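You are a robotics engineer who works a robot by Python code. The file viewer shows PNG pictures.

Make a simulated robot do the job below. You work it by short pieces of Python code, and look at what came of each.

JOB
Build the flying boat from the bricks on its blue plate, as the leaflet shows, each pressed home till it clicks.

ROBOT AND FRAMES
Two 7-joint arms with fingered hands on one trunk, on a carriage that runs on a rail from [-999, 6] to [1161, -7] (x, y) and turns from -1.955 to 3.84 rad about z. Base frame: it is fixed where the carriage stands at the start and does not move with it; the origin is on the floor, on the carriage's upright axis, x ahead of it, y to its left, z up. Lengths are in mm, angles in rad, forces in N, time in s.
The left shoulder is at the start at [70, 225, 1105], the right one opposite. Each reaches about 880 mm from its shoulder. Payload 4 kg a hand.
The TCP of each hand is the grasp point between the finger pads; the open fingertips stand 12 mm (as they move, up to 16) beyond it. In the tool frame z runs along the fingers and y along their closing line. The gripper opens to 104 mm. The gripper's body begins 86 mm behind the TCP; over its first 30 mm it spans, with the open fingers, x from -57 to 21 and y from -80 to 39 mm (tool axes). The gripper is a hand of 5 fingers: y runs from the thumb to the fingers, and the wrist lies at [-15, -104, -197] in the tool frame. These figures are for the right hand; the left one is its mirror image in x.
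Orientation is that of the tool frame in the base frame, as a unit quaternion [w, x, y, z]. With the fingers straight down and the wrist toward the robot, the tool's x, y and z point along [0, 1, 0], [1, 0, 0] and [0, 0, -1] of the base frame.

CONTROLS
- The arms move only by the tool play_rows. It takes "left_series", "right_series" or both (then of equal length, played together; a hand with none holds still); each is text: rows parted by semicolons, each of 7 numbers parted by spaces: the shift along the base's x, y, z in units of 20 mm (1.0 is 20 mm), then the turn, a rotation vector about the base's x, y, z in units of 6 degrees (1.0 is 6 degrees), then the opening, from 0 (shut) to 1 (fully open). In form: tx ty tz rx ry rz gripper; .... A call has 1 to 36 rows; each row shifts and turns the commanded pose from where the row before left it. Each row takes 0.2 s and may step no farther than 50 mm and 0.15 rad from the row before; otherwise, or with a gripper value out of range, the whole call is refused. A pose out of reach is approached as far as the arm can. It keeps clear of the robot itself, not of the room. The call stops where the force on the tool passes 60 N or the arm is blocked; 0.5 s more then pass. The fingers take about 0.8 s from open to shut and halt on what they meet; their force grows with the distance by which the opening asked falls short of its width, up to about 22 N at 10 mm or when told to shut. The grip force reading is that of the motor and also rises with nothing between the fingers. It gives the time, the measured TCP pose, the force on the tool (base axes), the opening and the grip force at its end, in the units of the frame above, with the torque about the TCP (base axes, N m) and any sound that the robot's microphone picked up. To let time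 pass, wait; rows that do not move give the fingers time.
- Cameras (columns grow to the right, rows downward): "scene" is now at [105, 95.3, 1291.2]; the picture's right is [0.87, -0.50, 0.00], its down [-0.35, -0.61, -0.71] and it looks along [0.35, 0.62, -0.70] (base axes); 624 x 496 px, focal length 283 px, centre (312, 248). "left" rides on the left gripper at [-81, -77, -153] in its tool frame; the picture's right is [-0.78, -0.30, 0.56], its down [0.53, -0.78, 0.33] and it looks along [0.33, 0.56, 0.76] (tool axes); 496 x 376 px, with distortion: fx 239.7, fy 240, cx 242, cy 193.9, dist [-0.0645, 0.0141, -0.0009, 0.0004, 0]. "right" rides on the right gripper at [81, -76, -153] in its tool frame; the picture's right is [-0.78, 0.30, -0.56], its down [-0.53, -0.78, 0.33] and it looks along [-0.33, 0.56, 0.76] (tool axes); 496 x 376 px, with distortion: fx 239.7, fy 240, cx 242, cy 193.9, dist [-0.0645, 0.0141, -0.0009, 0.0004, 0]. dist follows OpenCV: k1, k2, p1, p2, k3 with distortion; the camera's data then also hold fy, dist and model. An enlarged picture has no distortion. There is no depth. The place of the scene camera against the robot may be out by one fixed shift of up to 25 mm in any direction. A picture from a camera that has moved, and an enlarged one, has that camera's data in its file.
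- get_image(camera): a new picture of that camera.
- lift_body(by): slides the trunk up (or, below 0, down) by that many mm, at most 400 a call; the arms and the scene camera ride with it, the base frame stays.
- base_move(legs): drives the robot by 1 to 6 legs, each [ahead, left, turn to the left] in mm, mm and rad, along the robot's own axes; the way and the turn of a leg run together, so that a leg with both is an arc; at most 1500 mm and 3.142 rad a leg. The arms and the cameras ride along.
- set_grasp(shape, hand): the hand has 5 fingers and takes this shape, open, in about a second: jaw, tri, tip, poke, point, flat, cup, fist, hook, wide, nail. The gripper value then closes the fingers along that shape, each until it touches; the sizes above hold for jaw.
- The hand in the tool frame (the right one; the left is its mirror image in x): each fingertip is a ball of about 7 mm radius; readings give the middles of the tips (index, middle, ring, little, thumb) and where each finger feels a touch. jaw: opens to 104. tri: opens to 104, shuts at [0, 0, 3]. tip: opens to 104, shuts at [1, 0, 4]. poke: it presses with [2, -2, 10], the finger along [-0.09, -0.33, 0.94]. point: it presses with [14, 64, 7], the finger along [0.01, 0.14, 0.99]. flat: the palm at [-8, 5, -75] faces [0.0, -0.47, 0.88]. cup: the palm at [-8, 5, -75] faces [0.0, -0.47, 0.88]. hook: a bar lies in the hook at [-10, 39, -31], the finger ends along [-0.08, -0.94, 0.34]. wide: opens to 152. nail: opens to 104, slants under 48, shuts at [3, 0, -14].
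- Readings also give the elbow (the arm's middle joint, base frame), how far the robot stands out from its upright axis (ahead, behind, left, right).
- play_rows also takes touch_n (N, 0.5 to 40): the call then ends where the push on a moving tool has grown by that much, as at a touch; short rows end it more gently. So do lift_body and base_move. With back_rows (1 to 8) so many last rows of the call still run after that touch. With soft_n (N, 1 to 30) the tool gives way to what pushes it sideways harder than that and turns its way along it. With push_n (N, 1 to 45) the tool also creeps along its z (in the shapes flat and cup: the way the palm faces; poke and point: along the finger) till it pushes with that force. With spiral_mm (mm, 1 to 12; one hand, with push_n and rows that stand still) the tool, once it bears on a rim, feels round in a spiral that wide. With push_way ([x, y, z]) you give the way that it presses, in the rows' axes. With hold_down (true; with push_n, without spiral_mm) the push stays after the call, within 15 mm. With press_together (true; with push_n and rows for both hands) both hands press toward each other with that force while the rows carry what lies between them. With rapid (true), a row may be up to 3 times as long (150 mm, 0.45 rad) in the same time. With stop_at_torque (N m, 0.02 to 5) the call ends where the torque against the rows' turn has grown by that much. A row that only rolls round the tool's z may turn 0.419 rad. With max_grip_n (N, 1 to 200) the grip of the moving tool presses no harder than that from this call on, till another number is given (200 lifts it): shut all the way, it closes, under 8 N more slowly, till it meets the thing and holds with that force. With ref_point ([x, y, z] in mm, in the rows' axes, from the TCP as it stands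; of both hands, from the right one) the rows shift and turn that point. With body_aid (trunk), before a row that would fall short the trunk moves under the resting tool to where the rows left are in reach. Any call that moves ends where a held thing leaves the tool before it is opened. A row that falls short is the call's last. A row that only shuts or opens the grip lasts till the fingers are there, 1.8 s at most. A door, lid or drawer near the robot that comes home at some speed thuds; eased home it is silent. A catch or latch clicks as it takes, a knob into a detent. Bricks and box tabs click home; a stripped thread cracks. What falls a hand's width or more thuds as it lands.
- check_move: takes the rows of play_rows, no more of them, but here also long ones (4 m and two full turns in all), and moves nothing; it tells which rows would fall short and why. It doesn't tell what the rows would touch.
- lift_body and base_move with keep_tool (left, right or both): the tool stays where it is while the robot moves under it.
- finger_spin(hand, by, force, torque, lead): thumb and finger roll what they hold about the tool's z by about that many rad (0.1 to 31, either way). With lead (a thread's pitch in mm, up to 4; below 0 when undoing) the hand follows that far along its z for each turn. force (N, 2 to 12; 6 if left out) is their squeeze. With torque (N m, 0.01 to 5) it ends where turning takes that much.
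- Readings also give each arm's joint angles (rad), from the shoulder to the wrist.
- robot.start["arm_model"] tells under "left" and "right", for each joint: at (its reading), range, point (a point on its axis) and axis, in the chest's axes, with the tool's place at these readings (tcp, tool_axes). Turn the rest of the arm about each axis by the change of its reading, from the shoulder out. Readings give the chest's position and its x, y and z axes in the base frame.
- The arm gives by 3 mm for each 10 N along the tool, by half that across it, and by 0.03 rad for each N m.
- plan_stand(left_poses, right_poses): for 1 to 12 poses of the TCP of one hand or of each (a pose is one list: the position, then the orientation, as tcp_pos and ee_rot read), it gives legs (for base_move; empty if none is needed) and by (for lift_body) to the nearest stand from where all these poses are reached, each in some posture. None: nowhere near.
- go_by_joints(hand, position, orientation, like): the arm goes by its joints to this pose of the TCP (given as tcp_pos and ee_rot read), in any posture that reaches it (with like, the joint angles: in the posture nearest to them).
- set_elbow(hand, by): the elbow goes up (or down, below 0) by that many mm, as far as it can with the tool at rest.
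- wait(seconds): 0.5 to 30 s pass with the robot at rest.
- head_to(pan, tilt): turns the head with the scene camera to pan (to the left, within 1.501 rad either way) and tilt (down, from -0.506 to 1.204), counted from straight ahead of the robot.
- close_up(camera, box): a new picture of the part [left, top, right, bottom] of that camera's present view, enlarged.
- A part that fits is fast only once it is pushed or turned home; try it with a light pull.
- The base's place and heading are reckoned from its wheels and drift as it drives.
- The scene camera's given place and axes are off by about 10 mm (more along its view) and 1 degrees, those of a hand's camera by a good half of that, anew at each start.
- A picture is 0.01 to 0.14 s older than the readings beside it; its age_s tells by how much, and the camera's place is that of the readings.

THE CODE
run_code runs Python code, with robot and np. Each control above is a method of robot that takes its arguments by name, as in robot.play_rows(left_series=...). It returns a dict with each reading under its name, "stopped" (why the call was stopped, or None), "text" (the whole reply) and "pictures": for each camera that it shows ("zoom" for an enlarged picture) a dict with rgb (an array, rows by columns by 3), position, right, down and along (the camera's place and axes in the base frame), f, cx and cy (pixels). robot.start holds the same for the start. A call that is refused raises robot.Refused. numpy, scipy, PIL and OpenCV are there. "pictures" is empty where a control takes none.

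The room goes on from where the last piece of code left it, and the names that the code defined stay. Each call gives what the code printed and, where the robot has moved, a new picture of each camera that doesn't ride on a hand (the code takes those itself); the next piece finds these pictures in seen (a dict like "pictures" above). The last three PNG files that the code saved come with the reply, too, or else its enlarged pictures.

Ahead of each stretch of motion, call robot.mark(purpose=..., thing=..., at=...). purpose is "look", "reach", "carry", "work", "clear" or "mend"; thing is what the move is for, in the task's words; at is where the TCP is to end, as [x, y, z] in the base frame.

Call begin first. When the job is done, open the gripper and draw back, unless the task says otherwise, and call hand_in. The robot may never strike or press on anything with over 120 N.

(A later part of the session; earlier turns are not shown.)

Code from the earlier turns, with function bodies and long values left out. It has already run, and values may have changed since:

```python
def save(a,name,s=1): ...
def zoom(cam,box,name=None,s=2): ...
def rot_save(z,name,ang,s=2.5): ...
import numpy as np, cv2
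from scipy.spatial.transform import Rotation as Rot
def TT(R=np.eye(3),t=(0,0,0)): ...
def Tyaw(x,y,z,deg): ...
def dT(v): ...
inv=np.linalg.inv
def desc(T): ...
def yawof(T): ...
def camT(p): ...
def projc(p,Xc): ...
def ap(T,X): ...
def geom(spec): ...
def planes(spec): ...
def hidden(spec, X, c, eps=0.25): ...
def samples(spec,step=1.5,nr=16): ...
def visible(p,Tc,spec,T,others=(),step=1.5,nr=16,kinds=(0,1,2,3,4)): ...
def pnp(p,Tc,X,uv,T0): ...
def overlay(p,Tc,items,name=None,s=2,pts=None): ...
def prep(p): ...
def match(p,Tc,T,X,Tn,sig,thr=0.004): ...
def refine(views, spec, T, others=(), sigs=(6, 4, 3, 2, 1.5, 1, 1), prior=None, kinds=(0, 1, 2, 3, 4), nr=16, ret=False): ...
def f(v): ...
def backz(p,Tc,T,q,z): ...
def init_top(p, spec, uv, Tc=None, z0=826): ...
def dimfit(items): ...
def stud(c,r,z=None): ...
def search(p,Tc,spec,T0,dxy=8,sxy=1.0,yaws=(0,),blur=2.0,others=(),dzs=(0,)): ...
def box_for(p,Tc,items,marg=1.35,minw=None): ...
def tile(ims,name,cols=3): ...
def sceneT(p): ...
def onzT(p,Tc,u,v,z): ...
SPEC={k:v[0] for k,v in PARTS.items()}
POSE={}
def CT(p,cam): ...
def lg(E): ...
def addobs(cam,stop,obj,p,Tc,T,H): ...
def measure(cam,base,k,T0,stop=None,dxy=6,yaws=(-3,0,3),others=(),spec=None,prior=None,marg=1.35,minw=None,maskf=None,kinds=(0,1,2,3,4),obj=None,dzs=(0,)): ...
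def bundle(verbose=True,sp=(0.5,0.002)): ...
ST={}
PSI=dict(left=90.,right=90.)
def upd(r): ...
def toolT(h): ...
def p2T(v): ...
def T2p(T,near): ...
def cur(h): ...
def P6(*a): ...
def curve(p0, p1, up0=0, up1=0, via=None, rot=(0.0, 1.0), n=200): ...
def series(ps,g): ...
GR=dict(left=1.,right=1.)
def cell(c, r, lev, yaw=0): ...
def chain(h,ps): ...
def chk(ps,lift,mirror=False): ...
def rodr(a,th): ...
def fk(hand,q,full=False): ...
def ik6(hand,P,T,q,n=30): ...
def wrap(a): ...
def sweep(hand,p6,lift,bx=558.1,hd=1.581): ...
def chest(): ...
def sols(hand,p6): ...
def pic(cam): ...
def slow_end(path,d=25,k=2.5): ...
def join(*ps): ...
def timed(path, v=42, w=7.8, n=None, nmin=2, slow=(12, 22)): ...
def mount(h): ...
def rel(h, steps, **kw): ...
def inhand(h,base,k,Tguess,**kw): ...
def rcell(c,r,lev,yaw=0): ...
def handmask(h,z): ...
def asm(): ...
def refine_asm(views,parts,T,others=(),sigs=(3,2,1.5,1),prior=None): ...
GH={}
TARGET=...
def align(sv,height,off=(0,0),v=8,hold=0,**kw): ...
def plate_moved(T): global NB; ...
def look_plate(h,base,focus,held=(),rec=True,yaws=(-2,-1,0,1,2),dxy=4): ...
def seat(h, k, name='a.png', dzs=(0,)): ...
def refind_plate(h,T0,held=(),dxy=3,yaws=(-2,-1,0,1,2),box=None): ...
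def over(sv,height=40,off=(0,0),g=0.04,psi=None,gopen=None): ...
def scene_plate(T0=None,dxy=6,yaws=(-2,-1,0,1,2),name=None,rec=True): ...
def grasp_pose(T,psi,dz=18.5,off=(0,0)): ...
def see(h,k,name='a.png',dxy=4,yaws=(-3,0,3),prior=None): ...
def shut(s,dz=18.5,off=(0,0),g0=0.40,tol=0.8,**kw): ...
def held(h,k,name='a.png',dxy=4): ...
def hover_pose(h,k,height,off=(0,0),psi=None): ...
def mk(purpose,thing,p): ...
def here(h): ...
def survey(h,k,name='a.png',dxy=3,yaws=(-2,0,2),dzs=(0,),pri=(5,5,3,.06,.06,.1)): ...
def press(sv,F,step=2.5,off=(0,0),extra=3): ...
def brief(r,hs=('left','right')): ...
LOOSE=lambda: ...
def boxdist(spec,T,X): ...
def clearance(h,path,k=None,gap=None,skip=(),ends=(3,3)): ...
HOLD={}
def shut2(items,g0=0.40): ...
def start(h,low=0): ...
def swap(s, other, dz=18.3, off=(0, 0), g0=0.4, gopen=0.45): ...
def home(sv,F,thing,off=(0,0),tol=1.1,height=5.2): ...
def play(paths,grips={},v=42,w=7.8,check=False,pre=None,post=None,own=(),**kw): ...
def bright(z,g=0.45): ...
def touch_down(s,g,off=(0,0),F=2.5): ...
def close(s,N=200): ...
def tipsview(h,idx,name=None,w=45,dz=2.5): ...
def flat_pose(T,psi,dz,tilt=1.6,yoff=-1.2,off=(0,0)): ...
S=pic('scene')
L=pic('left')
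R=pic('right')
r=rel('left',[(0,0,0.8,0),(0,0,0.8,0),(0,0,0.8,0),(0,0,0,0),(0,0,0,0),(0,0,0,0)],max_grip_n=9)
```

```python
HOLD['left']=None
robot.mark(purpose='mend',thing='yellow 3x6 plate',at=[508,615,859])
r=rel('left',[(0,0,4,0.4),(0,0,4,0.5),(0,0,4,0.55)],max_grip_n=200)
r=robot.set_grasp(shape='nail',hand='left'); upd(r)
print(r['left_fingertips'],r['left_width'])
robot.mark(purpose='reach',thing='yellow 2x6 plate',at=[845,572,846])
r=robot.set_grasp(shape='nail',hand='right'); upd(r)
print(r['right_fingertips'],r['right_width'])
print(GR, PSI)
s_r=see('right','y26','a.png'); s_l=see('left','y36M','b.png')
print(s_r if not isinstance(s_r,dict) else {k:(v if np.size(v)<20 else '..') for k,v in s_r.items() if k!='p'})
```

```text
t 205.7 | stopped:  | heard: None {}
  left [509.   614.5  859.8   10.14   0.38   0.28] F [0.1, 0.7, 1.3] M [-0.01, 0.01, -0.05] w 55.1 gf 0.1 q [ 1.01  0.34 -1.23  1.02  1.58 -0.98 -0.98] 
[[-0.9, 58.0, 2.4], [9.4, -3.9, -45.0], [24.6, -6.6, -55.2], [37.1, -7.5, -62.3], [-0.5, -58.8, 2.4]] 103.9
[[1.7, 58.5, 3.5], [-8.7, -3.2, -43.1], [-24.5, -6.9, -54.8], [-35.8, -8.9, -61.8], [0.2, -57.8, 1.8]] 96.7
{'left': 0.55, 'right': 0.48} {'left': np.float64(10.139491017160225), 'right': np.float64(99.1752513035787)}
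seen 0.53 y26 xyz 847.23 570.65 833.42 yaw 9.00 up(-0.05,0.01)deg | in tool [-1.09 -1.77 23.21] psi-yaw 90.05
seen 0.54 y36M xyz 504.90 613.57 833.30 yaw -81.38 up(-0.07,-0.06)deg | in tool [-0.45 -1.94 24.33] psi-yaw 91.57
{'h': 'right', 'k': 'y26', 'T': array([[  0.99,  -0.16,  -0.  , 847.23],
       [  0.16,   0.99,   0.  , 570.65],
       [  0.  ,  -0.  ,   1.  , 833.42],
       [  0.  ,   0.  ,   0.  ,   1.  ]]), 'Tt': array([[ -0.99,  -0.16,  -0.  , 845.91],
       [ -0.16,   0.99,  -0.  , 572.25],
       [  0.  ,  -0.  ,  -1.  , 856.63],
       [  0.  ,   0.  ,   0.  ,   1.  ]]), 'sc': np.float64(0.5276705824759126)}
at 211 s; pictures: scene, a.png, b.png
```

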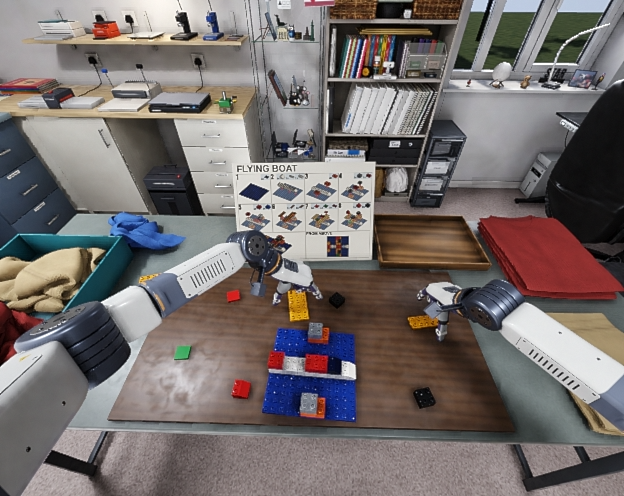

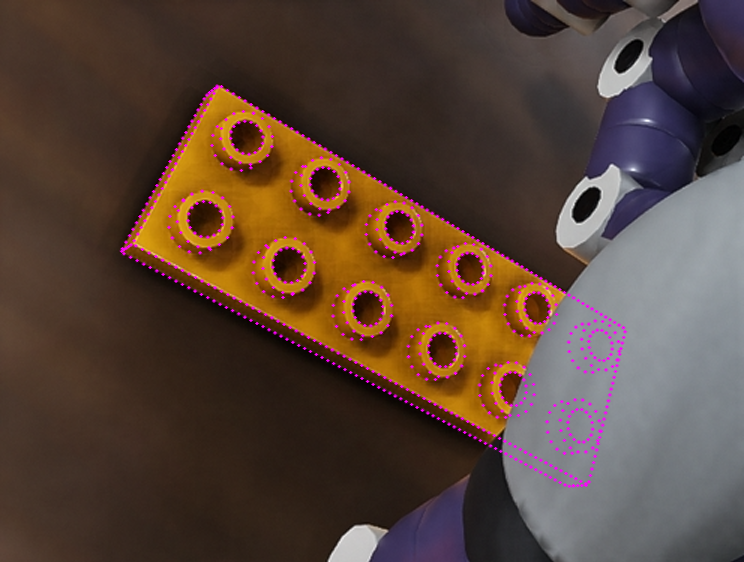

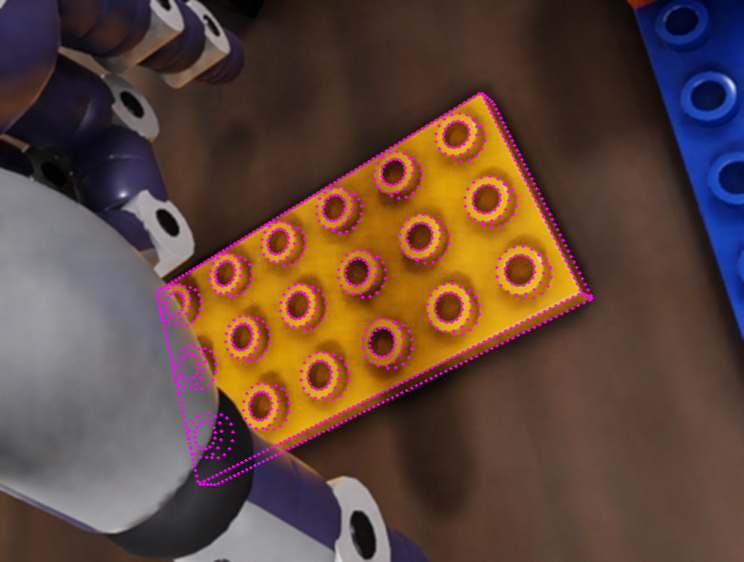

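```python
robot.mark(purpose='reach',thing='yellow 2x6 plate',at=[846,571,840])
r=rel('right',[(0.3,-0.2,-2,0.75),(0.3,-0.2,-3,0.55),(0.3,-0.2,-4,0.42),(0.3,0,-3,0.42),(0,0,-2,0.42)])
print(r['right_fingertips'],r['right_width'])
s_r=see('right','y26','a.png')
z=zoom('right',[180,150,340,290],'b.png',2)
```

```text
t 212.6 | stopped:  | heard: None {}
  right [844.7  570.7  842.4   99.18  -0.01   0.11] F [0.2, -0.4, -0.2] M [0.01, -0.01, -0.01] w 42.4 gf 0.1 q [ 0.47  0.84 -0.76  1.64  0.64 -0.89  0.5 ] 
[[0.3, 27.8, -13.1], [-8.8, -4.2, -47.5], [-25.5, -7.6, -55.7], [-35.8, -8.9, -61.8], [1.0, -27.9, -14.3]] 42.4
seen 0.45 y26 xyz 846.83 568.94 833.58 yaw 8.96 up(-0.07,0.10)deg | in tool [-0.75 -0.91  9.16] psi-yaw 90.07
at 213 s; pictures: scene, a.png, b.png
```

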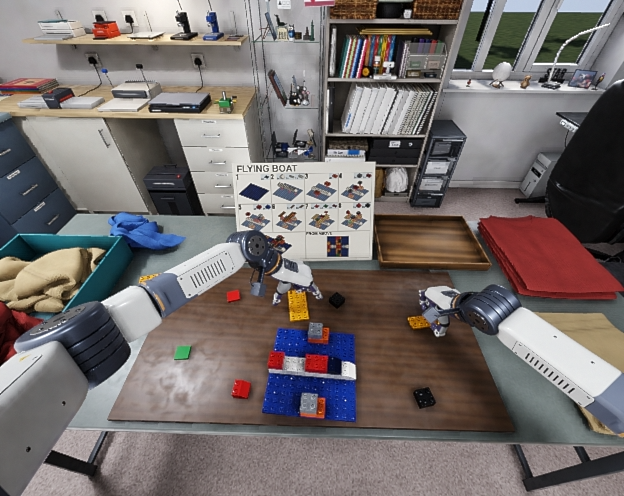

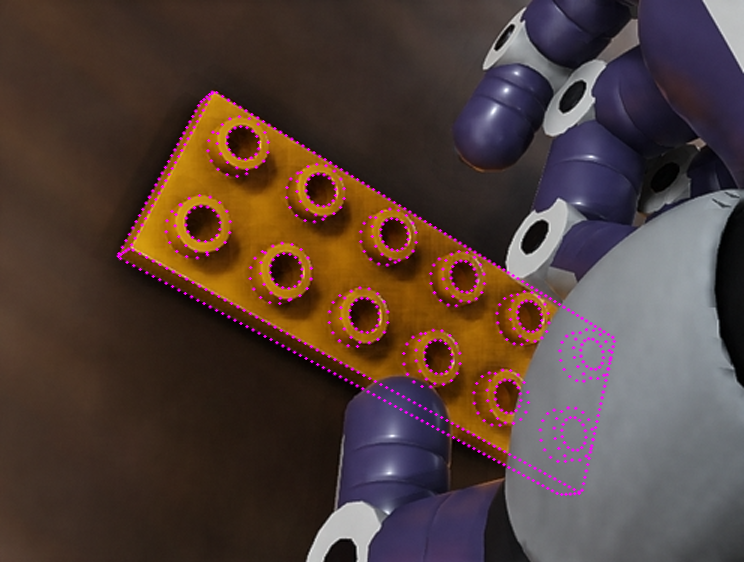

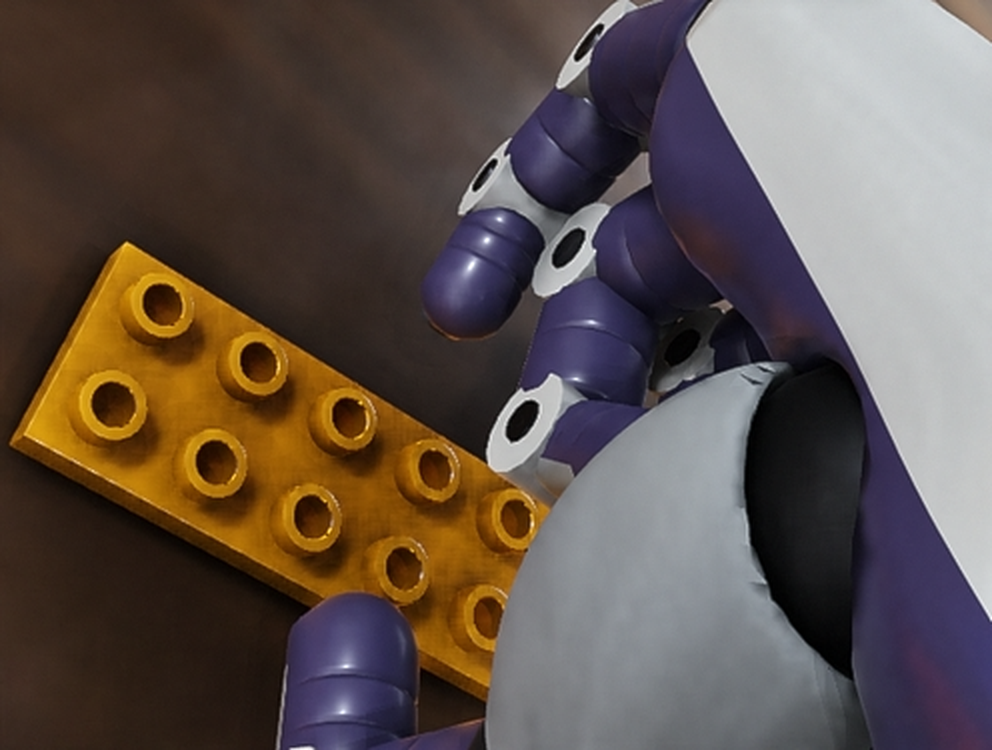

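```python
robot.mark(purpose='reach',thing='yellow 2x6 plate',at=[846,571,825])
r=rel('right',[(0,0,-5,0.42),(0,0,-5,0.42),(0,0,-3,0.42)]+[(0,0,-1.5,0.42)]*6,touch_n=2.5)
print(r['right_fingertips'],r['right_width'],r.get('right_touch'))
s_r=see('right','y26','a.png')
```

```text
t 214.7 | stopped: stopped in row 8 (right hand): the force on the tool changed by as much as was asked; the  | heard: None {}
  right [845.6  571.3  826.1   99.18   0.11   0.12] F [0.2, 0.7, 1.1] M [0.03, 0.04, -0.04] w 42.8 gf 0.0 q [ 0.46  0.83 -0.77  1.6   0.62 -0.85  0.49] [[4.7, 25.7, -6.5], None, None, None, None]
[[1.2, 28.3, -13.3], [-8.8, -4.2, -47.5], [-25.5, -7.6, -55.7], [-35.8, -8.9, -61.8], [0.9, -29.6, -14.9]] 42.8 [[4.7, 25.7, -6.5], None, None, None, None]
seen 0.41 y26 xyz 846.27 571.22 832.80 yaw 9.03 up(-0.04,-0.14)deg | in tool [-0.14 -0.58 -7.07] psi-yaw 90.05
at 215 s; pictures: scene, a.png
```

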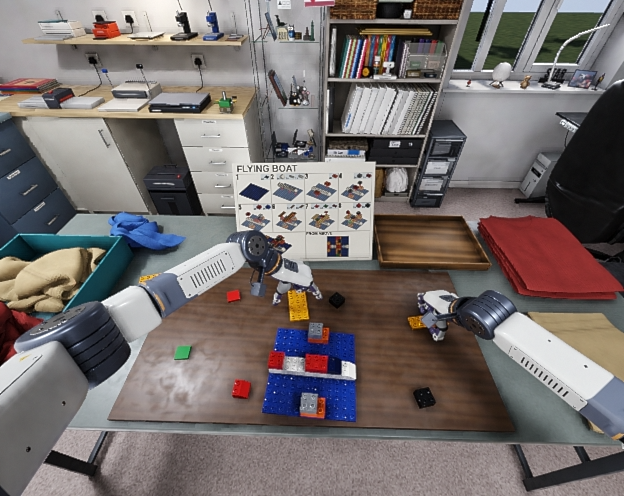

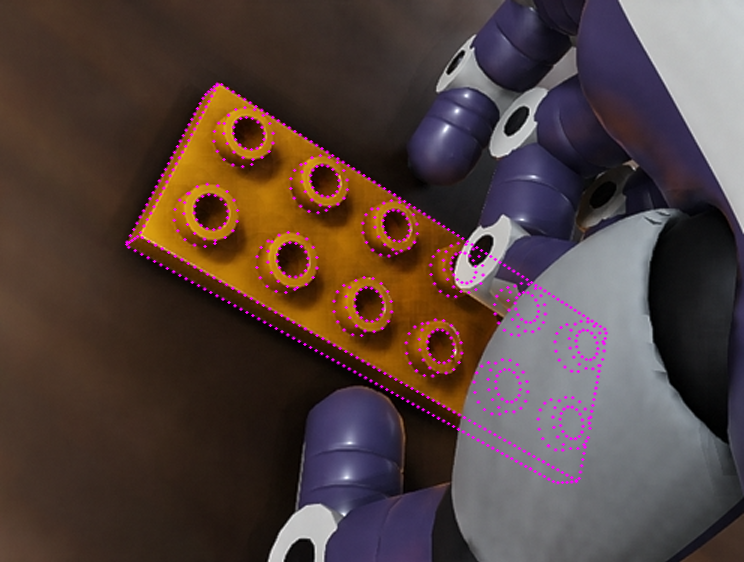

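```python
robot.mark(purpose='reach',thing='yellow 2x6 plate',at=[846,571,825])
r=rel('right',[(0,0,0,0),(0,0,0,0),(0,0,0,0)],max_grip_n=5,push_n=3)
print(r['right_fingertips'],r['right_width'],r.get('right_touch'))
s_r=see('right','y26','a.png')
z=zoom('right',[180,150,340,290],'b.png',2)
```

```text
t 216.9 | stopped:  | heard: None {}
  right [845.5  570.9  825.7   99.18   0.11   0.12] F [0.4, -0.8, 2.6] M [-0.02, 0.02, 0.02] w 25.8 gf 5.5 q [ 0.45  0.83 -0.77  1.6   0.62 -0.85  0.49] [[0.9, 14.1, -9.6], None, None, None, [0.0, -17.6, -9.9]]
[[2.5, 19.7, -14.6], [-8.9, -2.8, -57.5], [-25.0, -6.0, -63.4], [-37.1, -6.2, -68.9], [2.2, -22.8, -15.5]] 25.8 [[0.9, 14.1, -9.6], None, None, None, [0.0, -17.6, -9.9]]
seen 0.40 y26 xyz 846.03 570.52 832.80 yaw 9.65 up(-0.09,-0.08)deg | in tool [ 0.08 -0.91 -7.47] psi-yaw 89.46
at 217 s; pictures: scene, a.png, b.png
```

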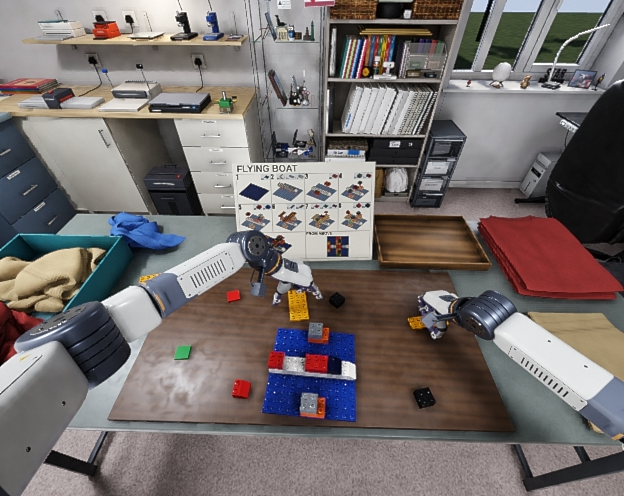

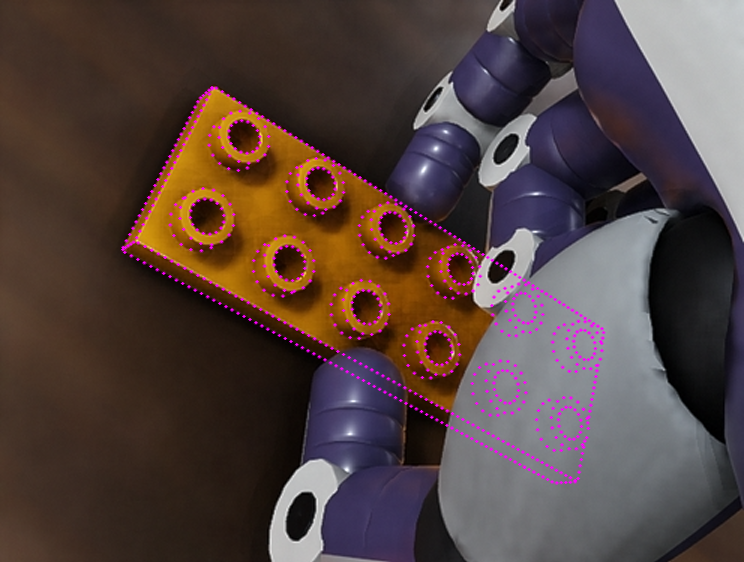

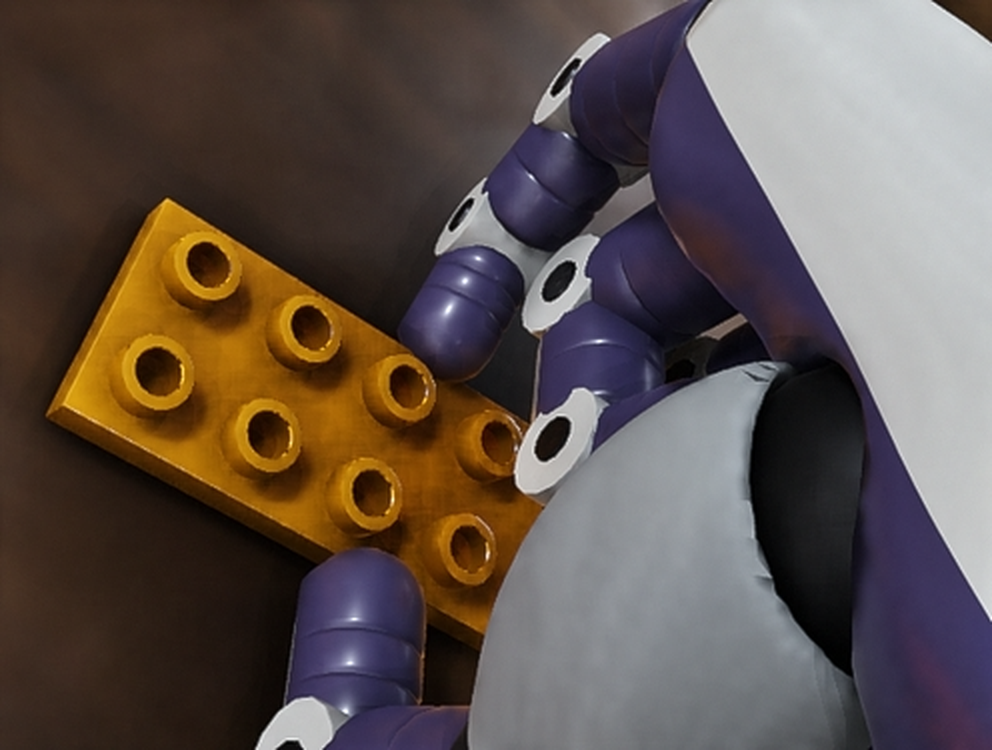

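```python
print(desc(GH['left']), GH['left'][:3,3])
HOLD['right']='y26'
Tl=s_l['T']; Tt=s_l['Tt']
g=inv(Tt)@Tl
want=np.array([-0.5,-1.2])
d=Tt[:3,:2]@(g[:2,3]-want)
print(d)
robot.mark(purpose='reach',thing='yellow 3x6 plate',at=[505,613,830])
r=rel('left',[(d[0]/2,d[1]/2,-3,0,0,-0.8,0.75),(d[0]/2,d[1]/2,-4,0,0,-0.75,0.55),(0,0,-5,0.49),(0,0,-5,0.49),(0,0,-3,0.49)])
print(r['left_fingertips'],r['left_width'])
s_l=see('left','y36M','a.png')
z=zoom('left',[180,150,340,290],'b.png',2)
```

```text
xyz 0.04 0.14 9.76 yaw -21.88 up(0.38,-0.07)deg [0.04 0.14 9.76]
[-0.74 -0.08  0.  ]
t 218.4 | stopped:  | heard: None {}
  left [506.9  614.3  839.4    8.76   0.39   0.27] F [0.5, -0.1, -0.2] M [0.0, -0.02, -0.01] w 53.3 gf 6.3 q [ 0.99  0.31 -1.22  0.94  1.6  -0.98 -1.06] 
[[-1.2, 27.1, -9.8], [9.2, -4.3, -47.5], [25.1, -7.3, -57.0], [36.2, -8.8, -63.0], [0.2, -29.2, -11.3]] 53.3
seen 0.43 y36M xyz 507.25 614.50 835.40 yaw -81.42 up(-0.25,-0.12)deg | in tool [ 0.04 -0.64  4.8 ] psi-yaw 90.07
at 218 s; pictures: scene, a.png, b.png
```

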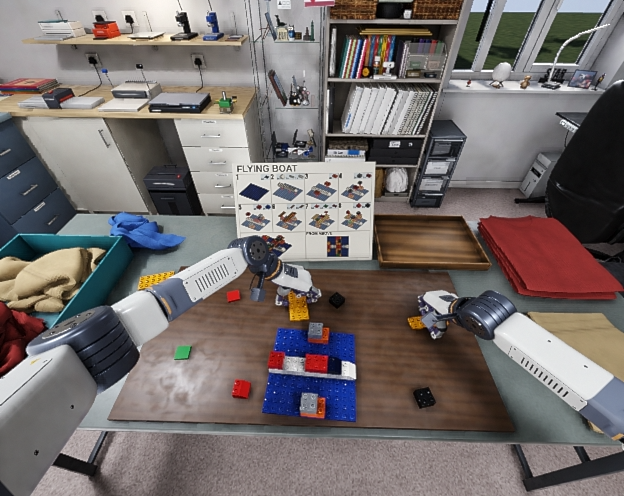

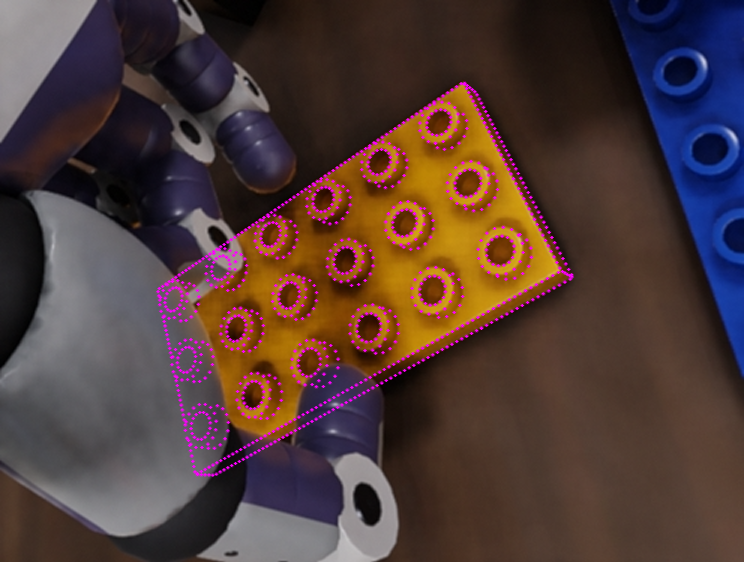

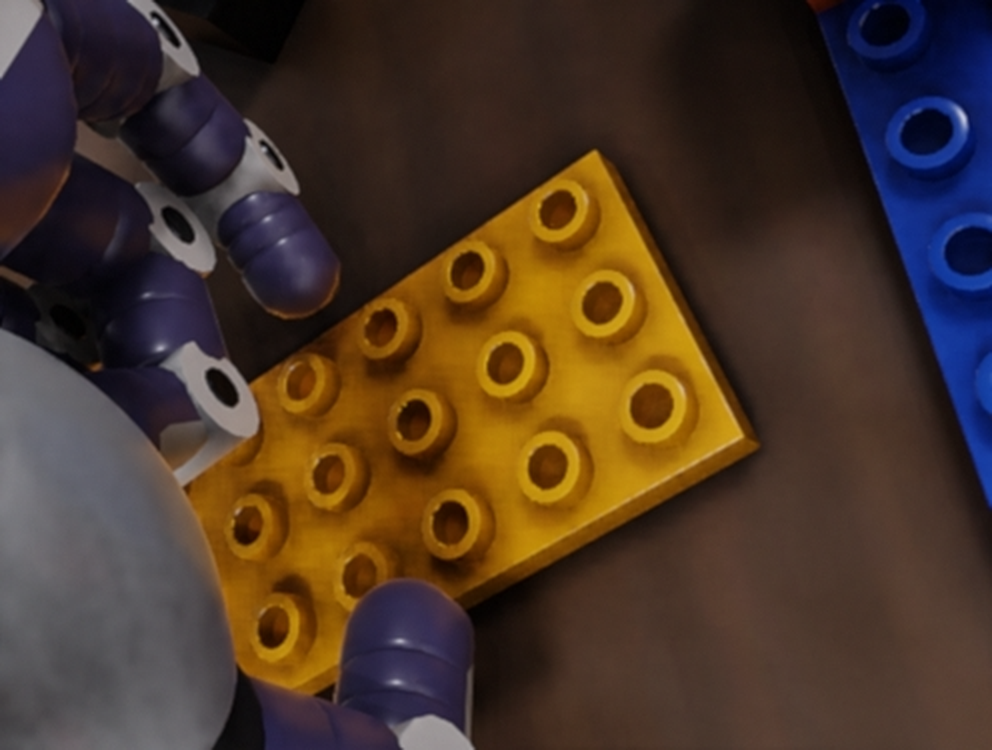

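```python
r=robot.get_image(camera='left')
print(r['text'][:1500])
z=zoom('scene',[255,260,345,335],'a.png',2)
```

```text
taken
at 218 s; pictures: a.png
```

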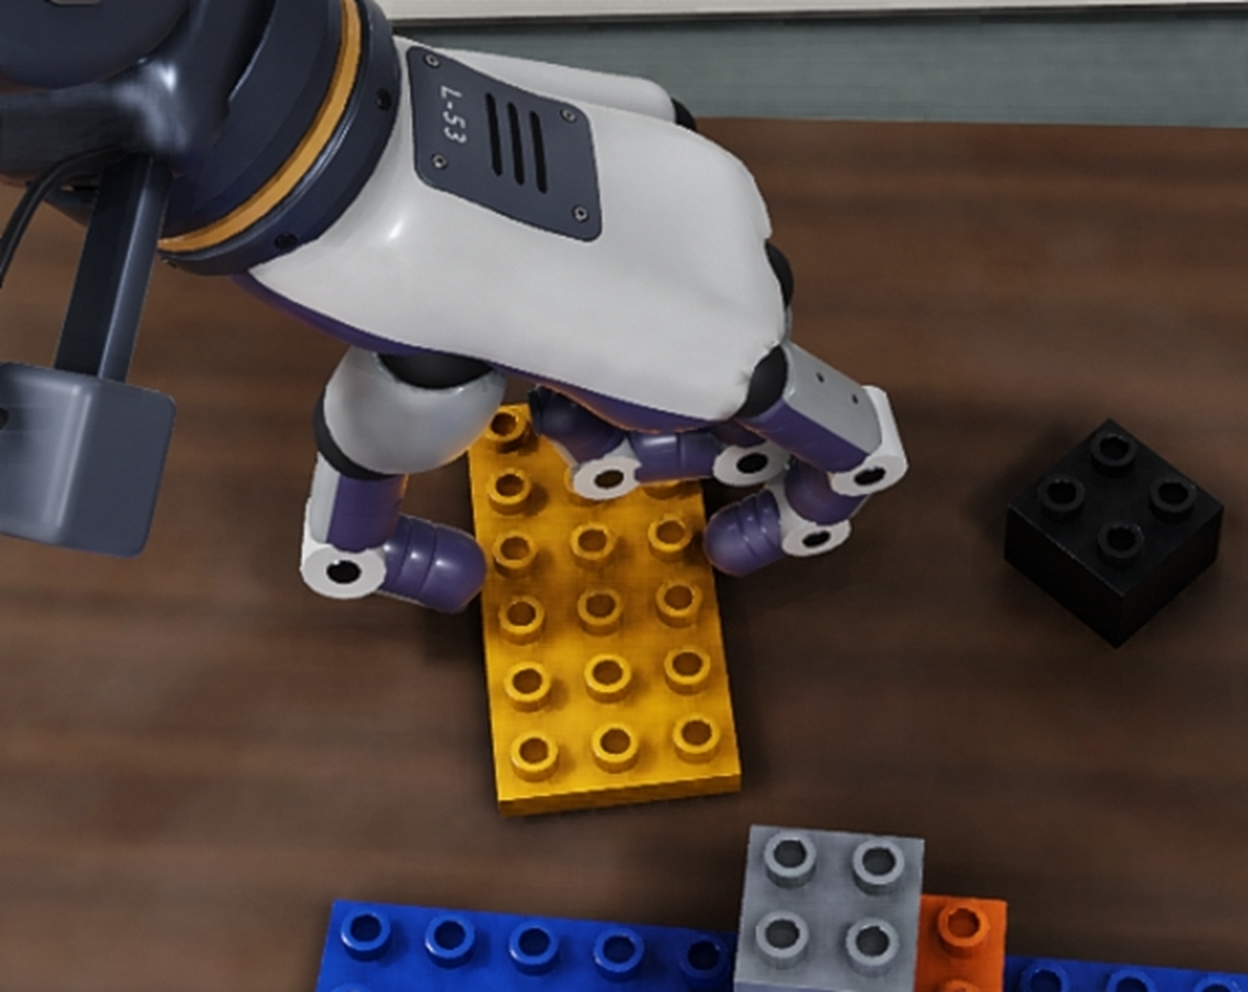

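```python
r=rel('left',[(0,0,-1,0.46),(0,0,-1,0.46),(0,0,-1,0.46)])
print(r['left_fingertips'],r['left_width'])
s_l=see('left','y36M','b.png')
z=zoom('scene',[255,260,345,335],'a.png',2)
```

```text
t 219.3 | stopped:  | heard: None {}
  left [506.7  614.5  837.2    8.6    0.39   0.27] F [0.0, 0.8, 0.0] M [0.01, -0.02, -0.04] w 47.5 gf 0.0 q [ 0.99  0.3  -1.22  0.93  1.6  -0.98 -1.07] 
[[-1.3, 32.1, -13.8], [9.1, -3.4, -47.1], [24.9, -7.1, -55.1], [35.9, -8.3, -61.2], [-0.9, -31.7, -13.5]] 47.5
seen 0.43 y36M xyz 506.20 614.80 834.48 yaw -81.45 up(-0.11,0.01)deg | in tool [-0.14 -0.91  2.07] psi-yaw 90.03
at 219 s; pictures: scene, b.png, a.png
```

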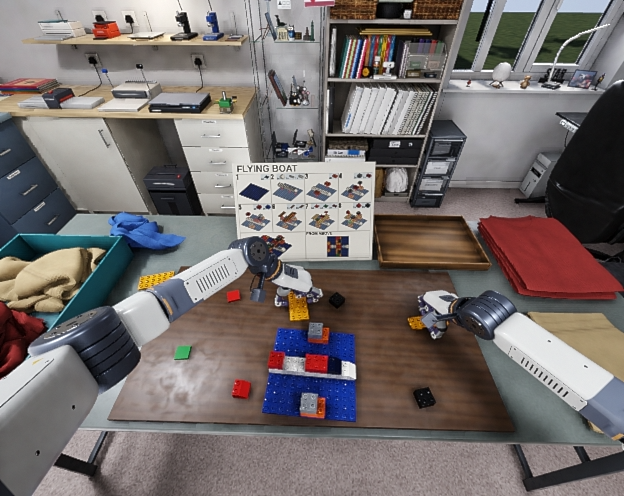

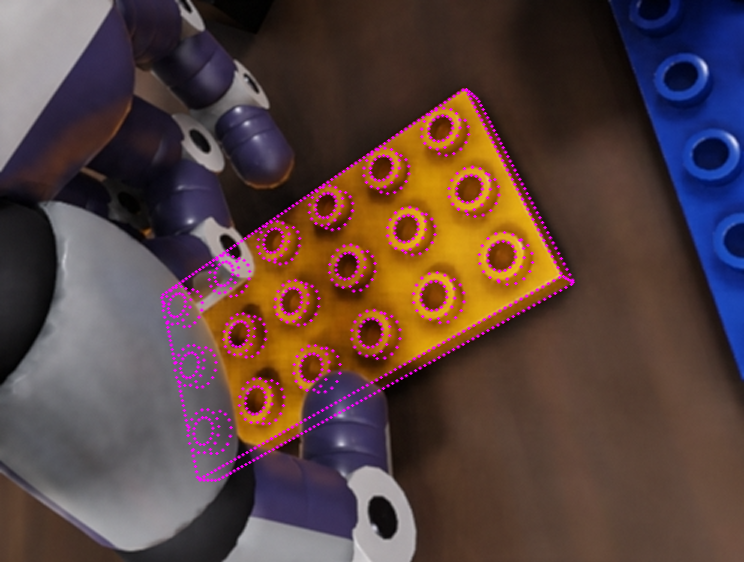

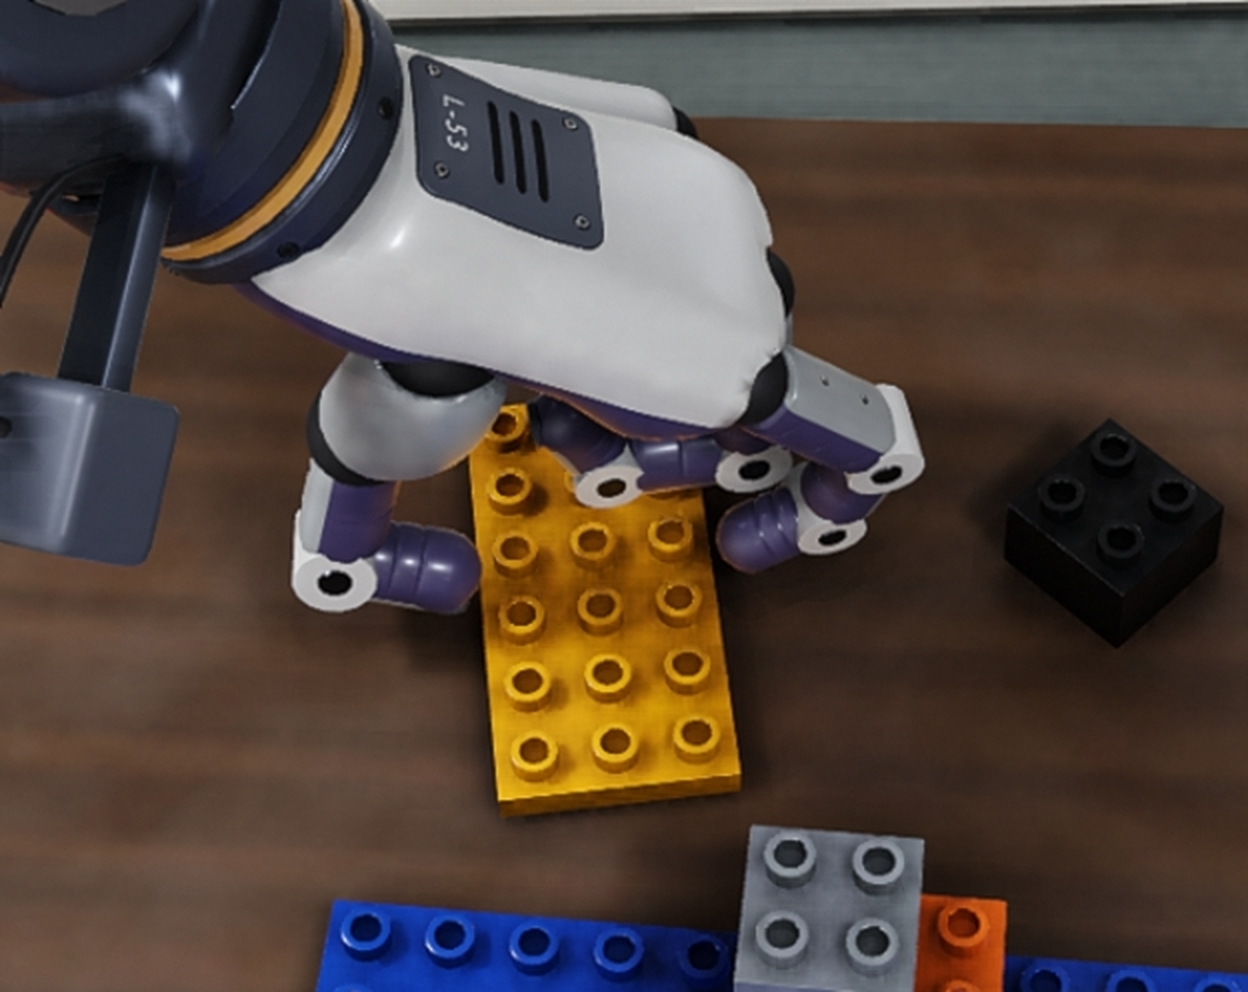

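```python
robot.mark(purpose='reach',thing='yellow 3x6 plate',at=[506,614,826])
r=rel('left',[(-0.9,-0.1,-2,0.46),(0,0,-2.5,0.46),(0,0,-2,0.46)]+[(0,0,-1.5,0.46)]*6,touch_n=2.5)
print(r['left_fingertips'],r['left_width'],r.get('left_touch'))
s_l=see('left','y36M','a.png')
```

```text
t 221.4 | stopped: stopped in row 8 (left hand): the force on the tool changed by as much as was asked; the c | heard: None {}
  left [506.   614.6  825.     8.76   0.39   0.27] F [0.1, 0.4, 0.4] M [-0.01, 0.01, -0.01] w 47.9 gf 0.1 q [ 0.97  0.29 -1.21  0.9   1.6  -0.97 -1.1 ] [None, None, None, None, [2.5, -27.3, -6.2]]
[[-1.3, 32.1, -13.8], [9.1, -3.4, -47.1], [24.9, -7.1, -55.1], [35.9, -8.3, -61.2], [-1.4, -32.4, -13.6]] 47.9 [None, None, None, None, [2.5, -27.3, -6.2]]
seen 0.40 y36M xyz 505.05 614.43 833.13 yaw -81.42 up(-0.17,0.03)deg | in tool [-0.42 -0.16 -8.14] psi-yaw 90.12
at 221 s; pictures: scene, a.png
```

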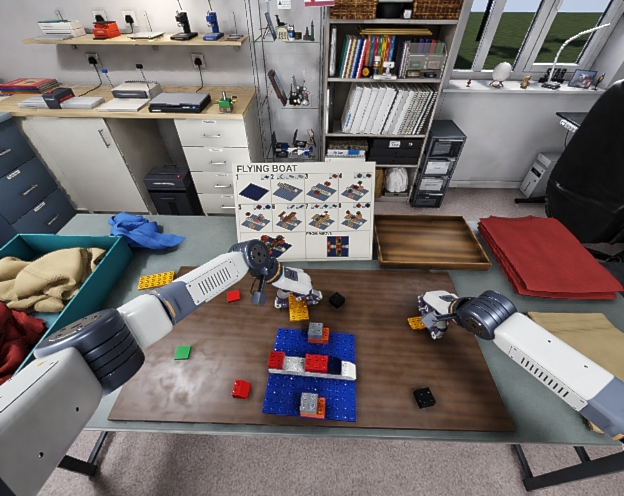

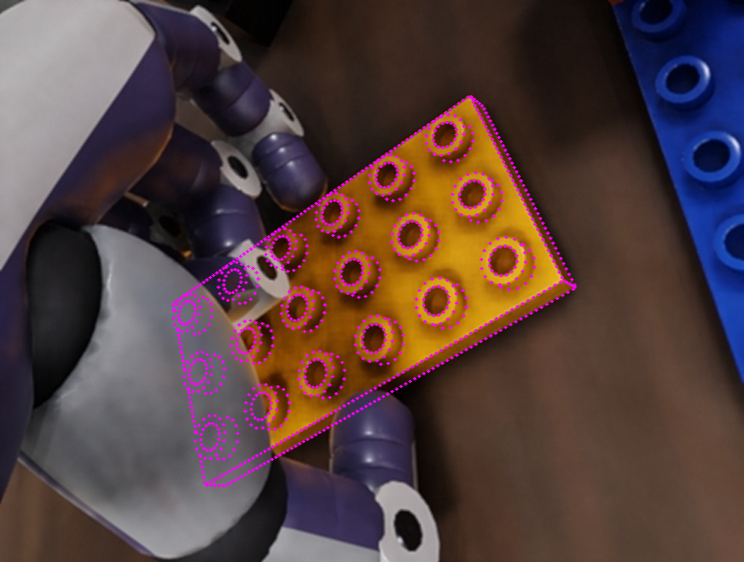

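```python
r=rel('left',[(0,0,0,0),(0,0,0,0),(0,0,0,0)],max_grip_n=6,push_n=3)
print(r['left_fingertips'],r['left_width'],r.get('left_touch'))
s_l=see('left','y36M','a.png')
```

```text
t 223.0 | stopped:  | heard: None {}
  left [505.8  614.3  825.     8.76   0.39   0.27] F [-0.8, 1.0, 2.7] M [0.03, -0.01, 0.0] w 43.2 gf 6.1 q [ 0.97  0.29 -1.21  0.9   1.6  -0.97 -1.11] [[-0.9, 24.8, -12.7], None, None, None, [-0.3, -22.9, -10.8]]
[[-0.8, 29.3, -13.6], [8.0, -4.1, -55.9], [23.9, -6.4, -63.1], [36.8, -7.4, -68.3], [-0.5, -28.8, -15.2]] 43.2 [[-0.9, 24.8, -12.7], None, None, None, [-0.3, -22.9, -10.8]]
seen 0.41 y36M xyz 505.08 613.06 834.74 yaw -81.40 up(-0.17,0.03)deg | in tool [-0.63 -0.08 -8.87] psi-yaw 90.13
at 223 s; pictures: scene, a.png
```

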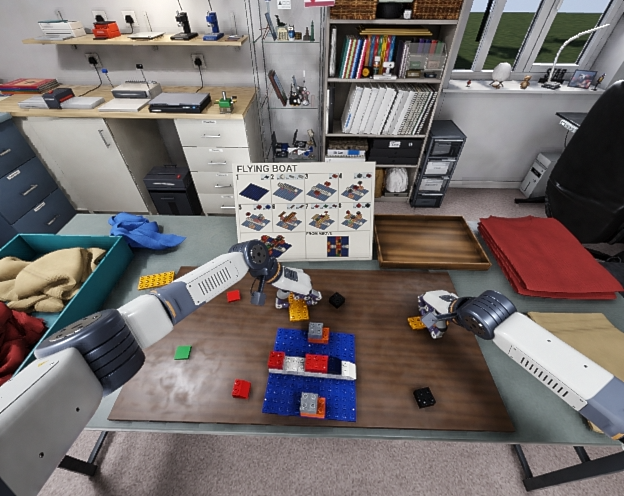

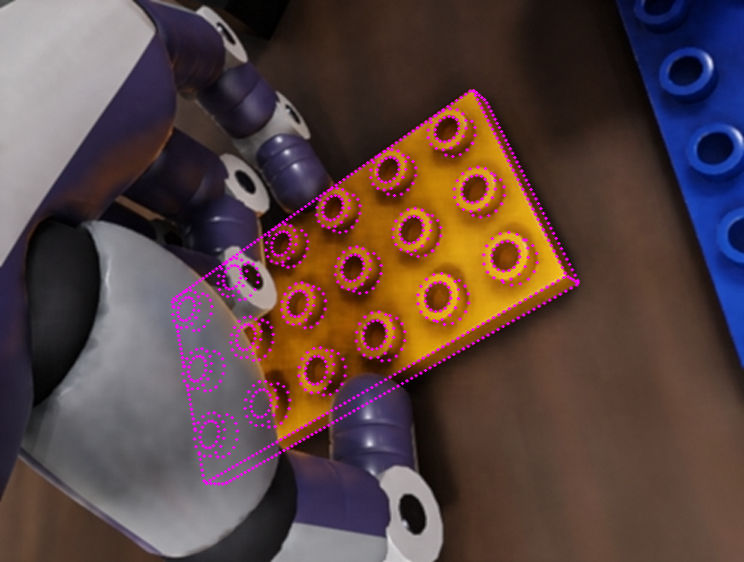

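```python
POSE['y36M']=s_l['T']@Tyaw(0,0,0,180)
HOLD['left']='y36M'
held('left','y36M')
print(GH['left'])
scene_plate()
print(desc(POSE['BP']))
hp=hover_pose('left','y36M',9)
print(hp, cur('left'), here('left'))
pa=curve(here('left'),hp,up0=75,up1=18)
print(np.round(pa[::15],1))
print(clearance('left',pa,'y36M',60))
```

```text
held 0.14 [ 3.99  4.65 11.57] moved [-4.02  4.46 -1.8 ] [-2.01 -0.09  0.91]
[[-1.    0.    0.01  3.99]
 [ 0.    1.    0.03  4.65]
 [-0.01  0.03 -1.   11.57]
 [ 0.    0.    0.    1.  ]]
scene: plate xyz 549.08 438.16 834.77 yaw -3.83 up(0.06,0.10)deg 0.69
xyz 549.09 438.59 833.94 yaw -4.07 up(0.00,-0.00)deg
[565.81 489.59 899.02 175.69  -0.32   1.96] [505.8  614.3  825.     8.76   0.39   0.27] [505.05 613.75 825.87   8.73   0.31   0.12]
[[505.1 613.7 825.9   8.7   0.3   0.1]
 [506.  611.7 841.8  21.3   0.3   0.3]
 [508.8 606.1 855.9  33.9   0.2   0.4]
 [513.  597.6 868.   46.5   0.2   0.5]
 [518.3 586.7 878.3  59.1   0.1   0.7]
 [524.4 574.1 886.9  71.7   0.1   0.8]
 [531.1 560.5 893.8  84.2   0.    1. ]
 [537.9 546.5 899.1  96.8  -0.    1.1]
 [544.7 532.8 902.8 109.4  -0.1   1.2]
 [551.  519.9 905.  122.   -0.1   1.4]
 [556.6 508.5 905.7 134.6  -0.2   1.5]
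 [561.1 499.2 905.1 147.2  -0.2   1.6]
 [564.3 492.8 903.2 159.7  -0.3   1.8]
 [565.7 489.7 900.1 172.3  -0.3   1.9]]
['gyL 4.1 (part at 105 of 179)', 'r23 8.0 (part at 175 of 179)']
at 223 s; pictures: a.png
```

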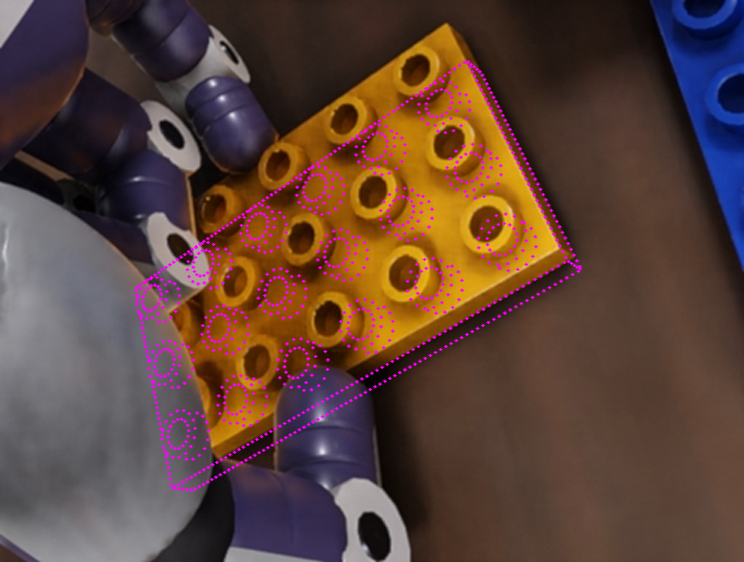

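```python
def took(s,flip=0):
    h=s['h']; GH[h]=inv(s['Tt'])@s['T']@Tyaw(0,0,0,flip); HOLD[h]=s['k']
took(s_l,180); held('left','y36M')
print(GH['left'])
hp=hover_pose('left','y36M',9)
print(hp)
pa=curve(here('left'),hp,up0=125,up1=22)
print(np.round(pa[::15],1))
print(clearance('left',pa,'y36M',60))
print(play({'left':pa},{'left':0},check=True))
```

```text
held 0.41 [-0.63 -0.07 -8.89] moved [ 0.   -0.02  0.02] [ 0.06 -0.   -0.03]
[[ 1.    0.    0.01 -0.63]
 [ 0.   -1.   -0.   -0.07]
 [ 0.01  0.   -1.   -8.89]
 [ 0.    0.    0.    1.  ]]
[560.57 486.58 878.75  -3.92   0.39   0.15]
[[505.1 613.7 825.9   8.7   0.3   0.1]
 [505.9 611.7 851.2   7.8   0.3   0.1]
 [508.5 605.9 871.2   6.8   0.3   0.1]
 [512.3 597.2 886.2   5.9   0.3   0.1]
 [517.1 586.  896.8   4.9   0.3   0.1]
 [522.8 573.2 903.5   4.    0.3   0.1]
 [528.8 559.2 906.8   3.    0.3   0.1]
 [535.1 544.9 907.3   2.1   0.4   0.1]
 [541.3 530.8 905.5   1.1   0.4   0.1]
 [547.  517.6 901.9   0.1   0.4   0.1]
 [552.1 505.9 897.1  -0.8   0.4   0.1]
 [556.3 496.5 891.5  -1.8   0.4   0.1]
 [559.1 489.8 885.6  -2.7   0.4   0.1]
 [560.5 486.7 880.1  -3.7   0.4   0.1]]
['gyL 6.4 (tip at 189 of 200)', 'r23 8.4 (part at 197 of 200)', 'bsl 8.8 (part at 197 of 200)']
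9 rows: every row is in reach
at 223 s; pictures: scene, a.png
```

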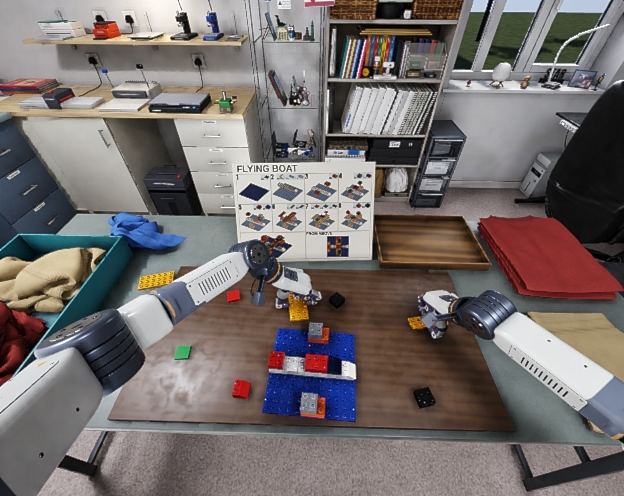

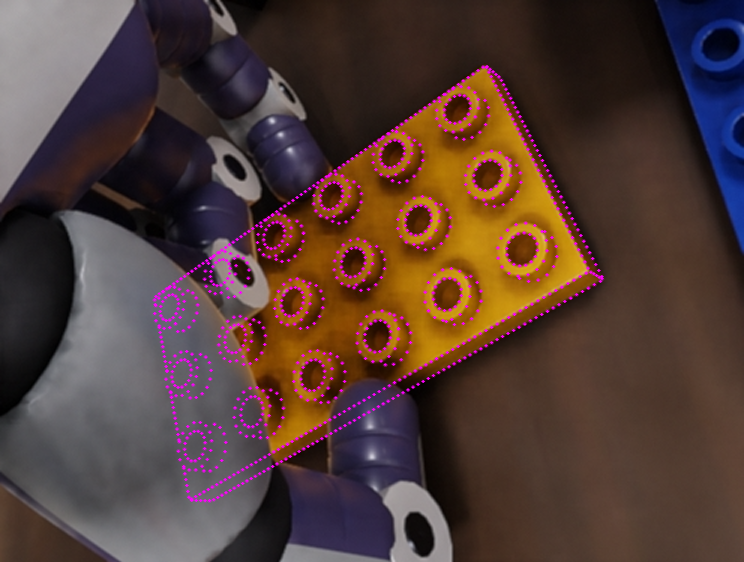

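```python
mk('carry','yellow 3x6 plate (far wing)',hp)
r=rel('left',[(0,0,5,0),(0,0,8,0),(0,0,8,0)],max_grip_n=7)
print(r['left_fingertips'],r['left_width'],r.get('left_touch'))
held('left','y36M')
```

```text
t 224.0 | stopped:  | heard: None {}
  left [506.   616.   844.3    8.76   0.39   0.27] F [0.3, -0.3, -0.6] M [0.02, 0.04, 0.02] w 42.0 gf 7.4 q [ 0.99  0.31 -1.21  0.96  1.58 -0.99 -1.05] [[3.3, 23.4, -7.2], None, None, None, [2.0, -24.2, -7.6]]
[[-1.7, 28.0, -14.5], [8.7, -2.4, -59.3], [24.5, -4.2, -66.0], [37.5, -5.1, -70.7], [-0.5, -28.8, -15.2]] 42.0 [[3.3, 23.4, -7.2], None, None, None, [2.0, -24.2, -7.6]]
held 0.24 [-1.26 -0.68 -5.77] moved [-0.61  0.62 -3.13] [-1.1  -8.16 -1.38]
at 224 s; pictures: scene, a.png
```

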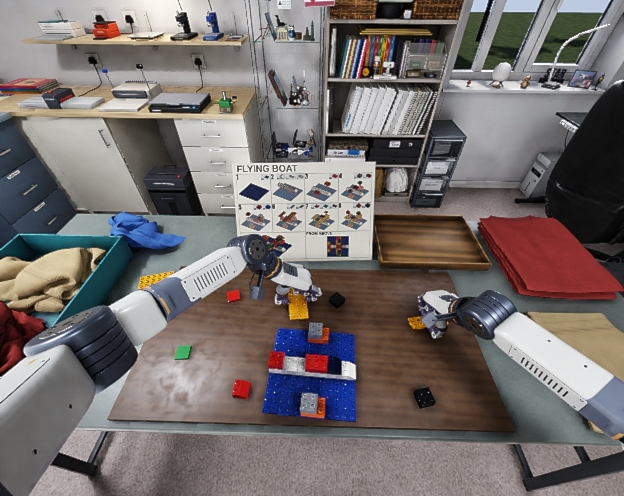

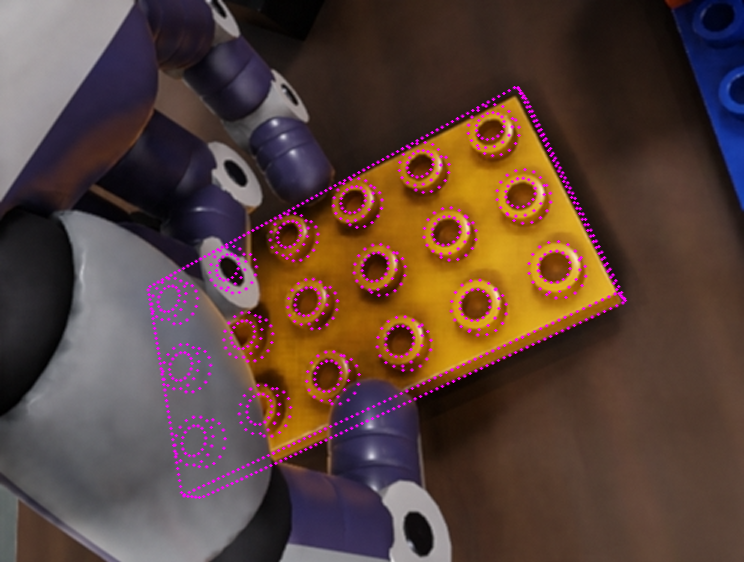

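```python
G0=GH['left'].copy()
def Rt(rx,ry,rz,t=(0,0,0)):
    M=np.eye(4); M[:3,:3]=Rot.from_rotvec(np.radians([rx,ry,rz])).as_matrix(); M[:3,3]=t; return M
for ry in (-4,-8):
    GH['left']=G0@Rt(0,ry,0); held('left','y36M','a%d.png'%-ry); print(desc(toolT('left')@GH['left']) if False else GH['left'])
z=zoom('scene',[255,260,345,335],'c.png',2)
```

```text
held 0.43 [ 0.14 -0.48 -5.24] moved [ 1.26 -0.15 -0.81] [ 1.15 -0.26  1.08]
[[ 0.98  0.01 -0.21  0.14]
 [ 0.   -1.   -0.01 -0.48]
 [-0.21  0.   -0.98 -5.24]
 [ 0.    0.    0.    1.  ]]
held 0.43 [ 0.17 -0.45 -5.2 ] moved [ 1.23 -0.18 -0.94] [1.15 3.7  1.04]
[[ 0.98  0.01 -0.21  0.17]
 [ 0.   -1.   -0.01 -0.45]
 [-0.21  0.01 -0.98 -5.2 ]
 [ 0.    0.    0.    1.  ]]
at 224 s; pictures: a4.png, a8.png, c.png
```

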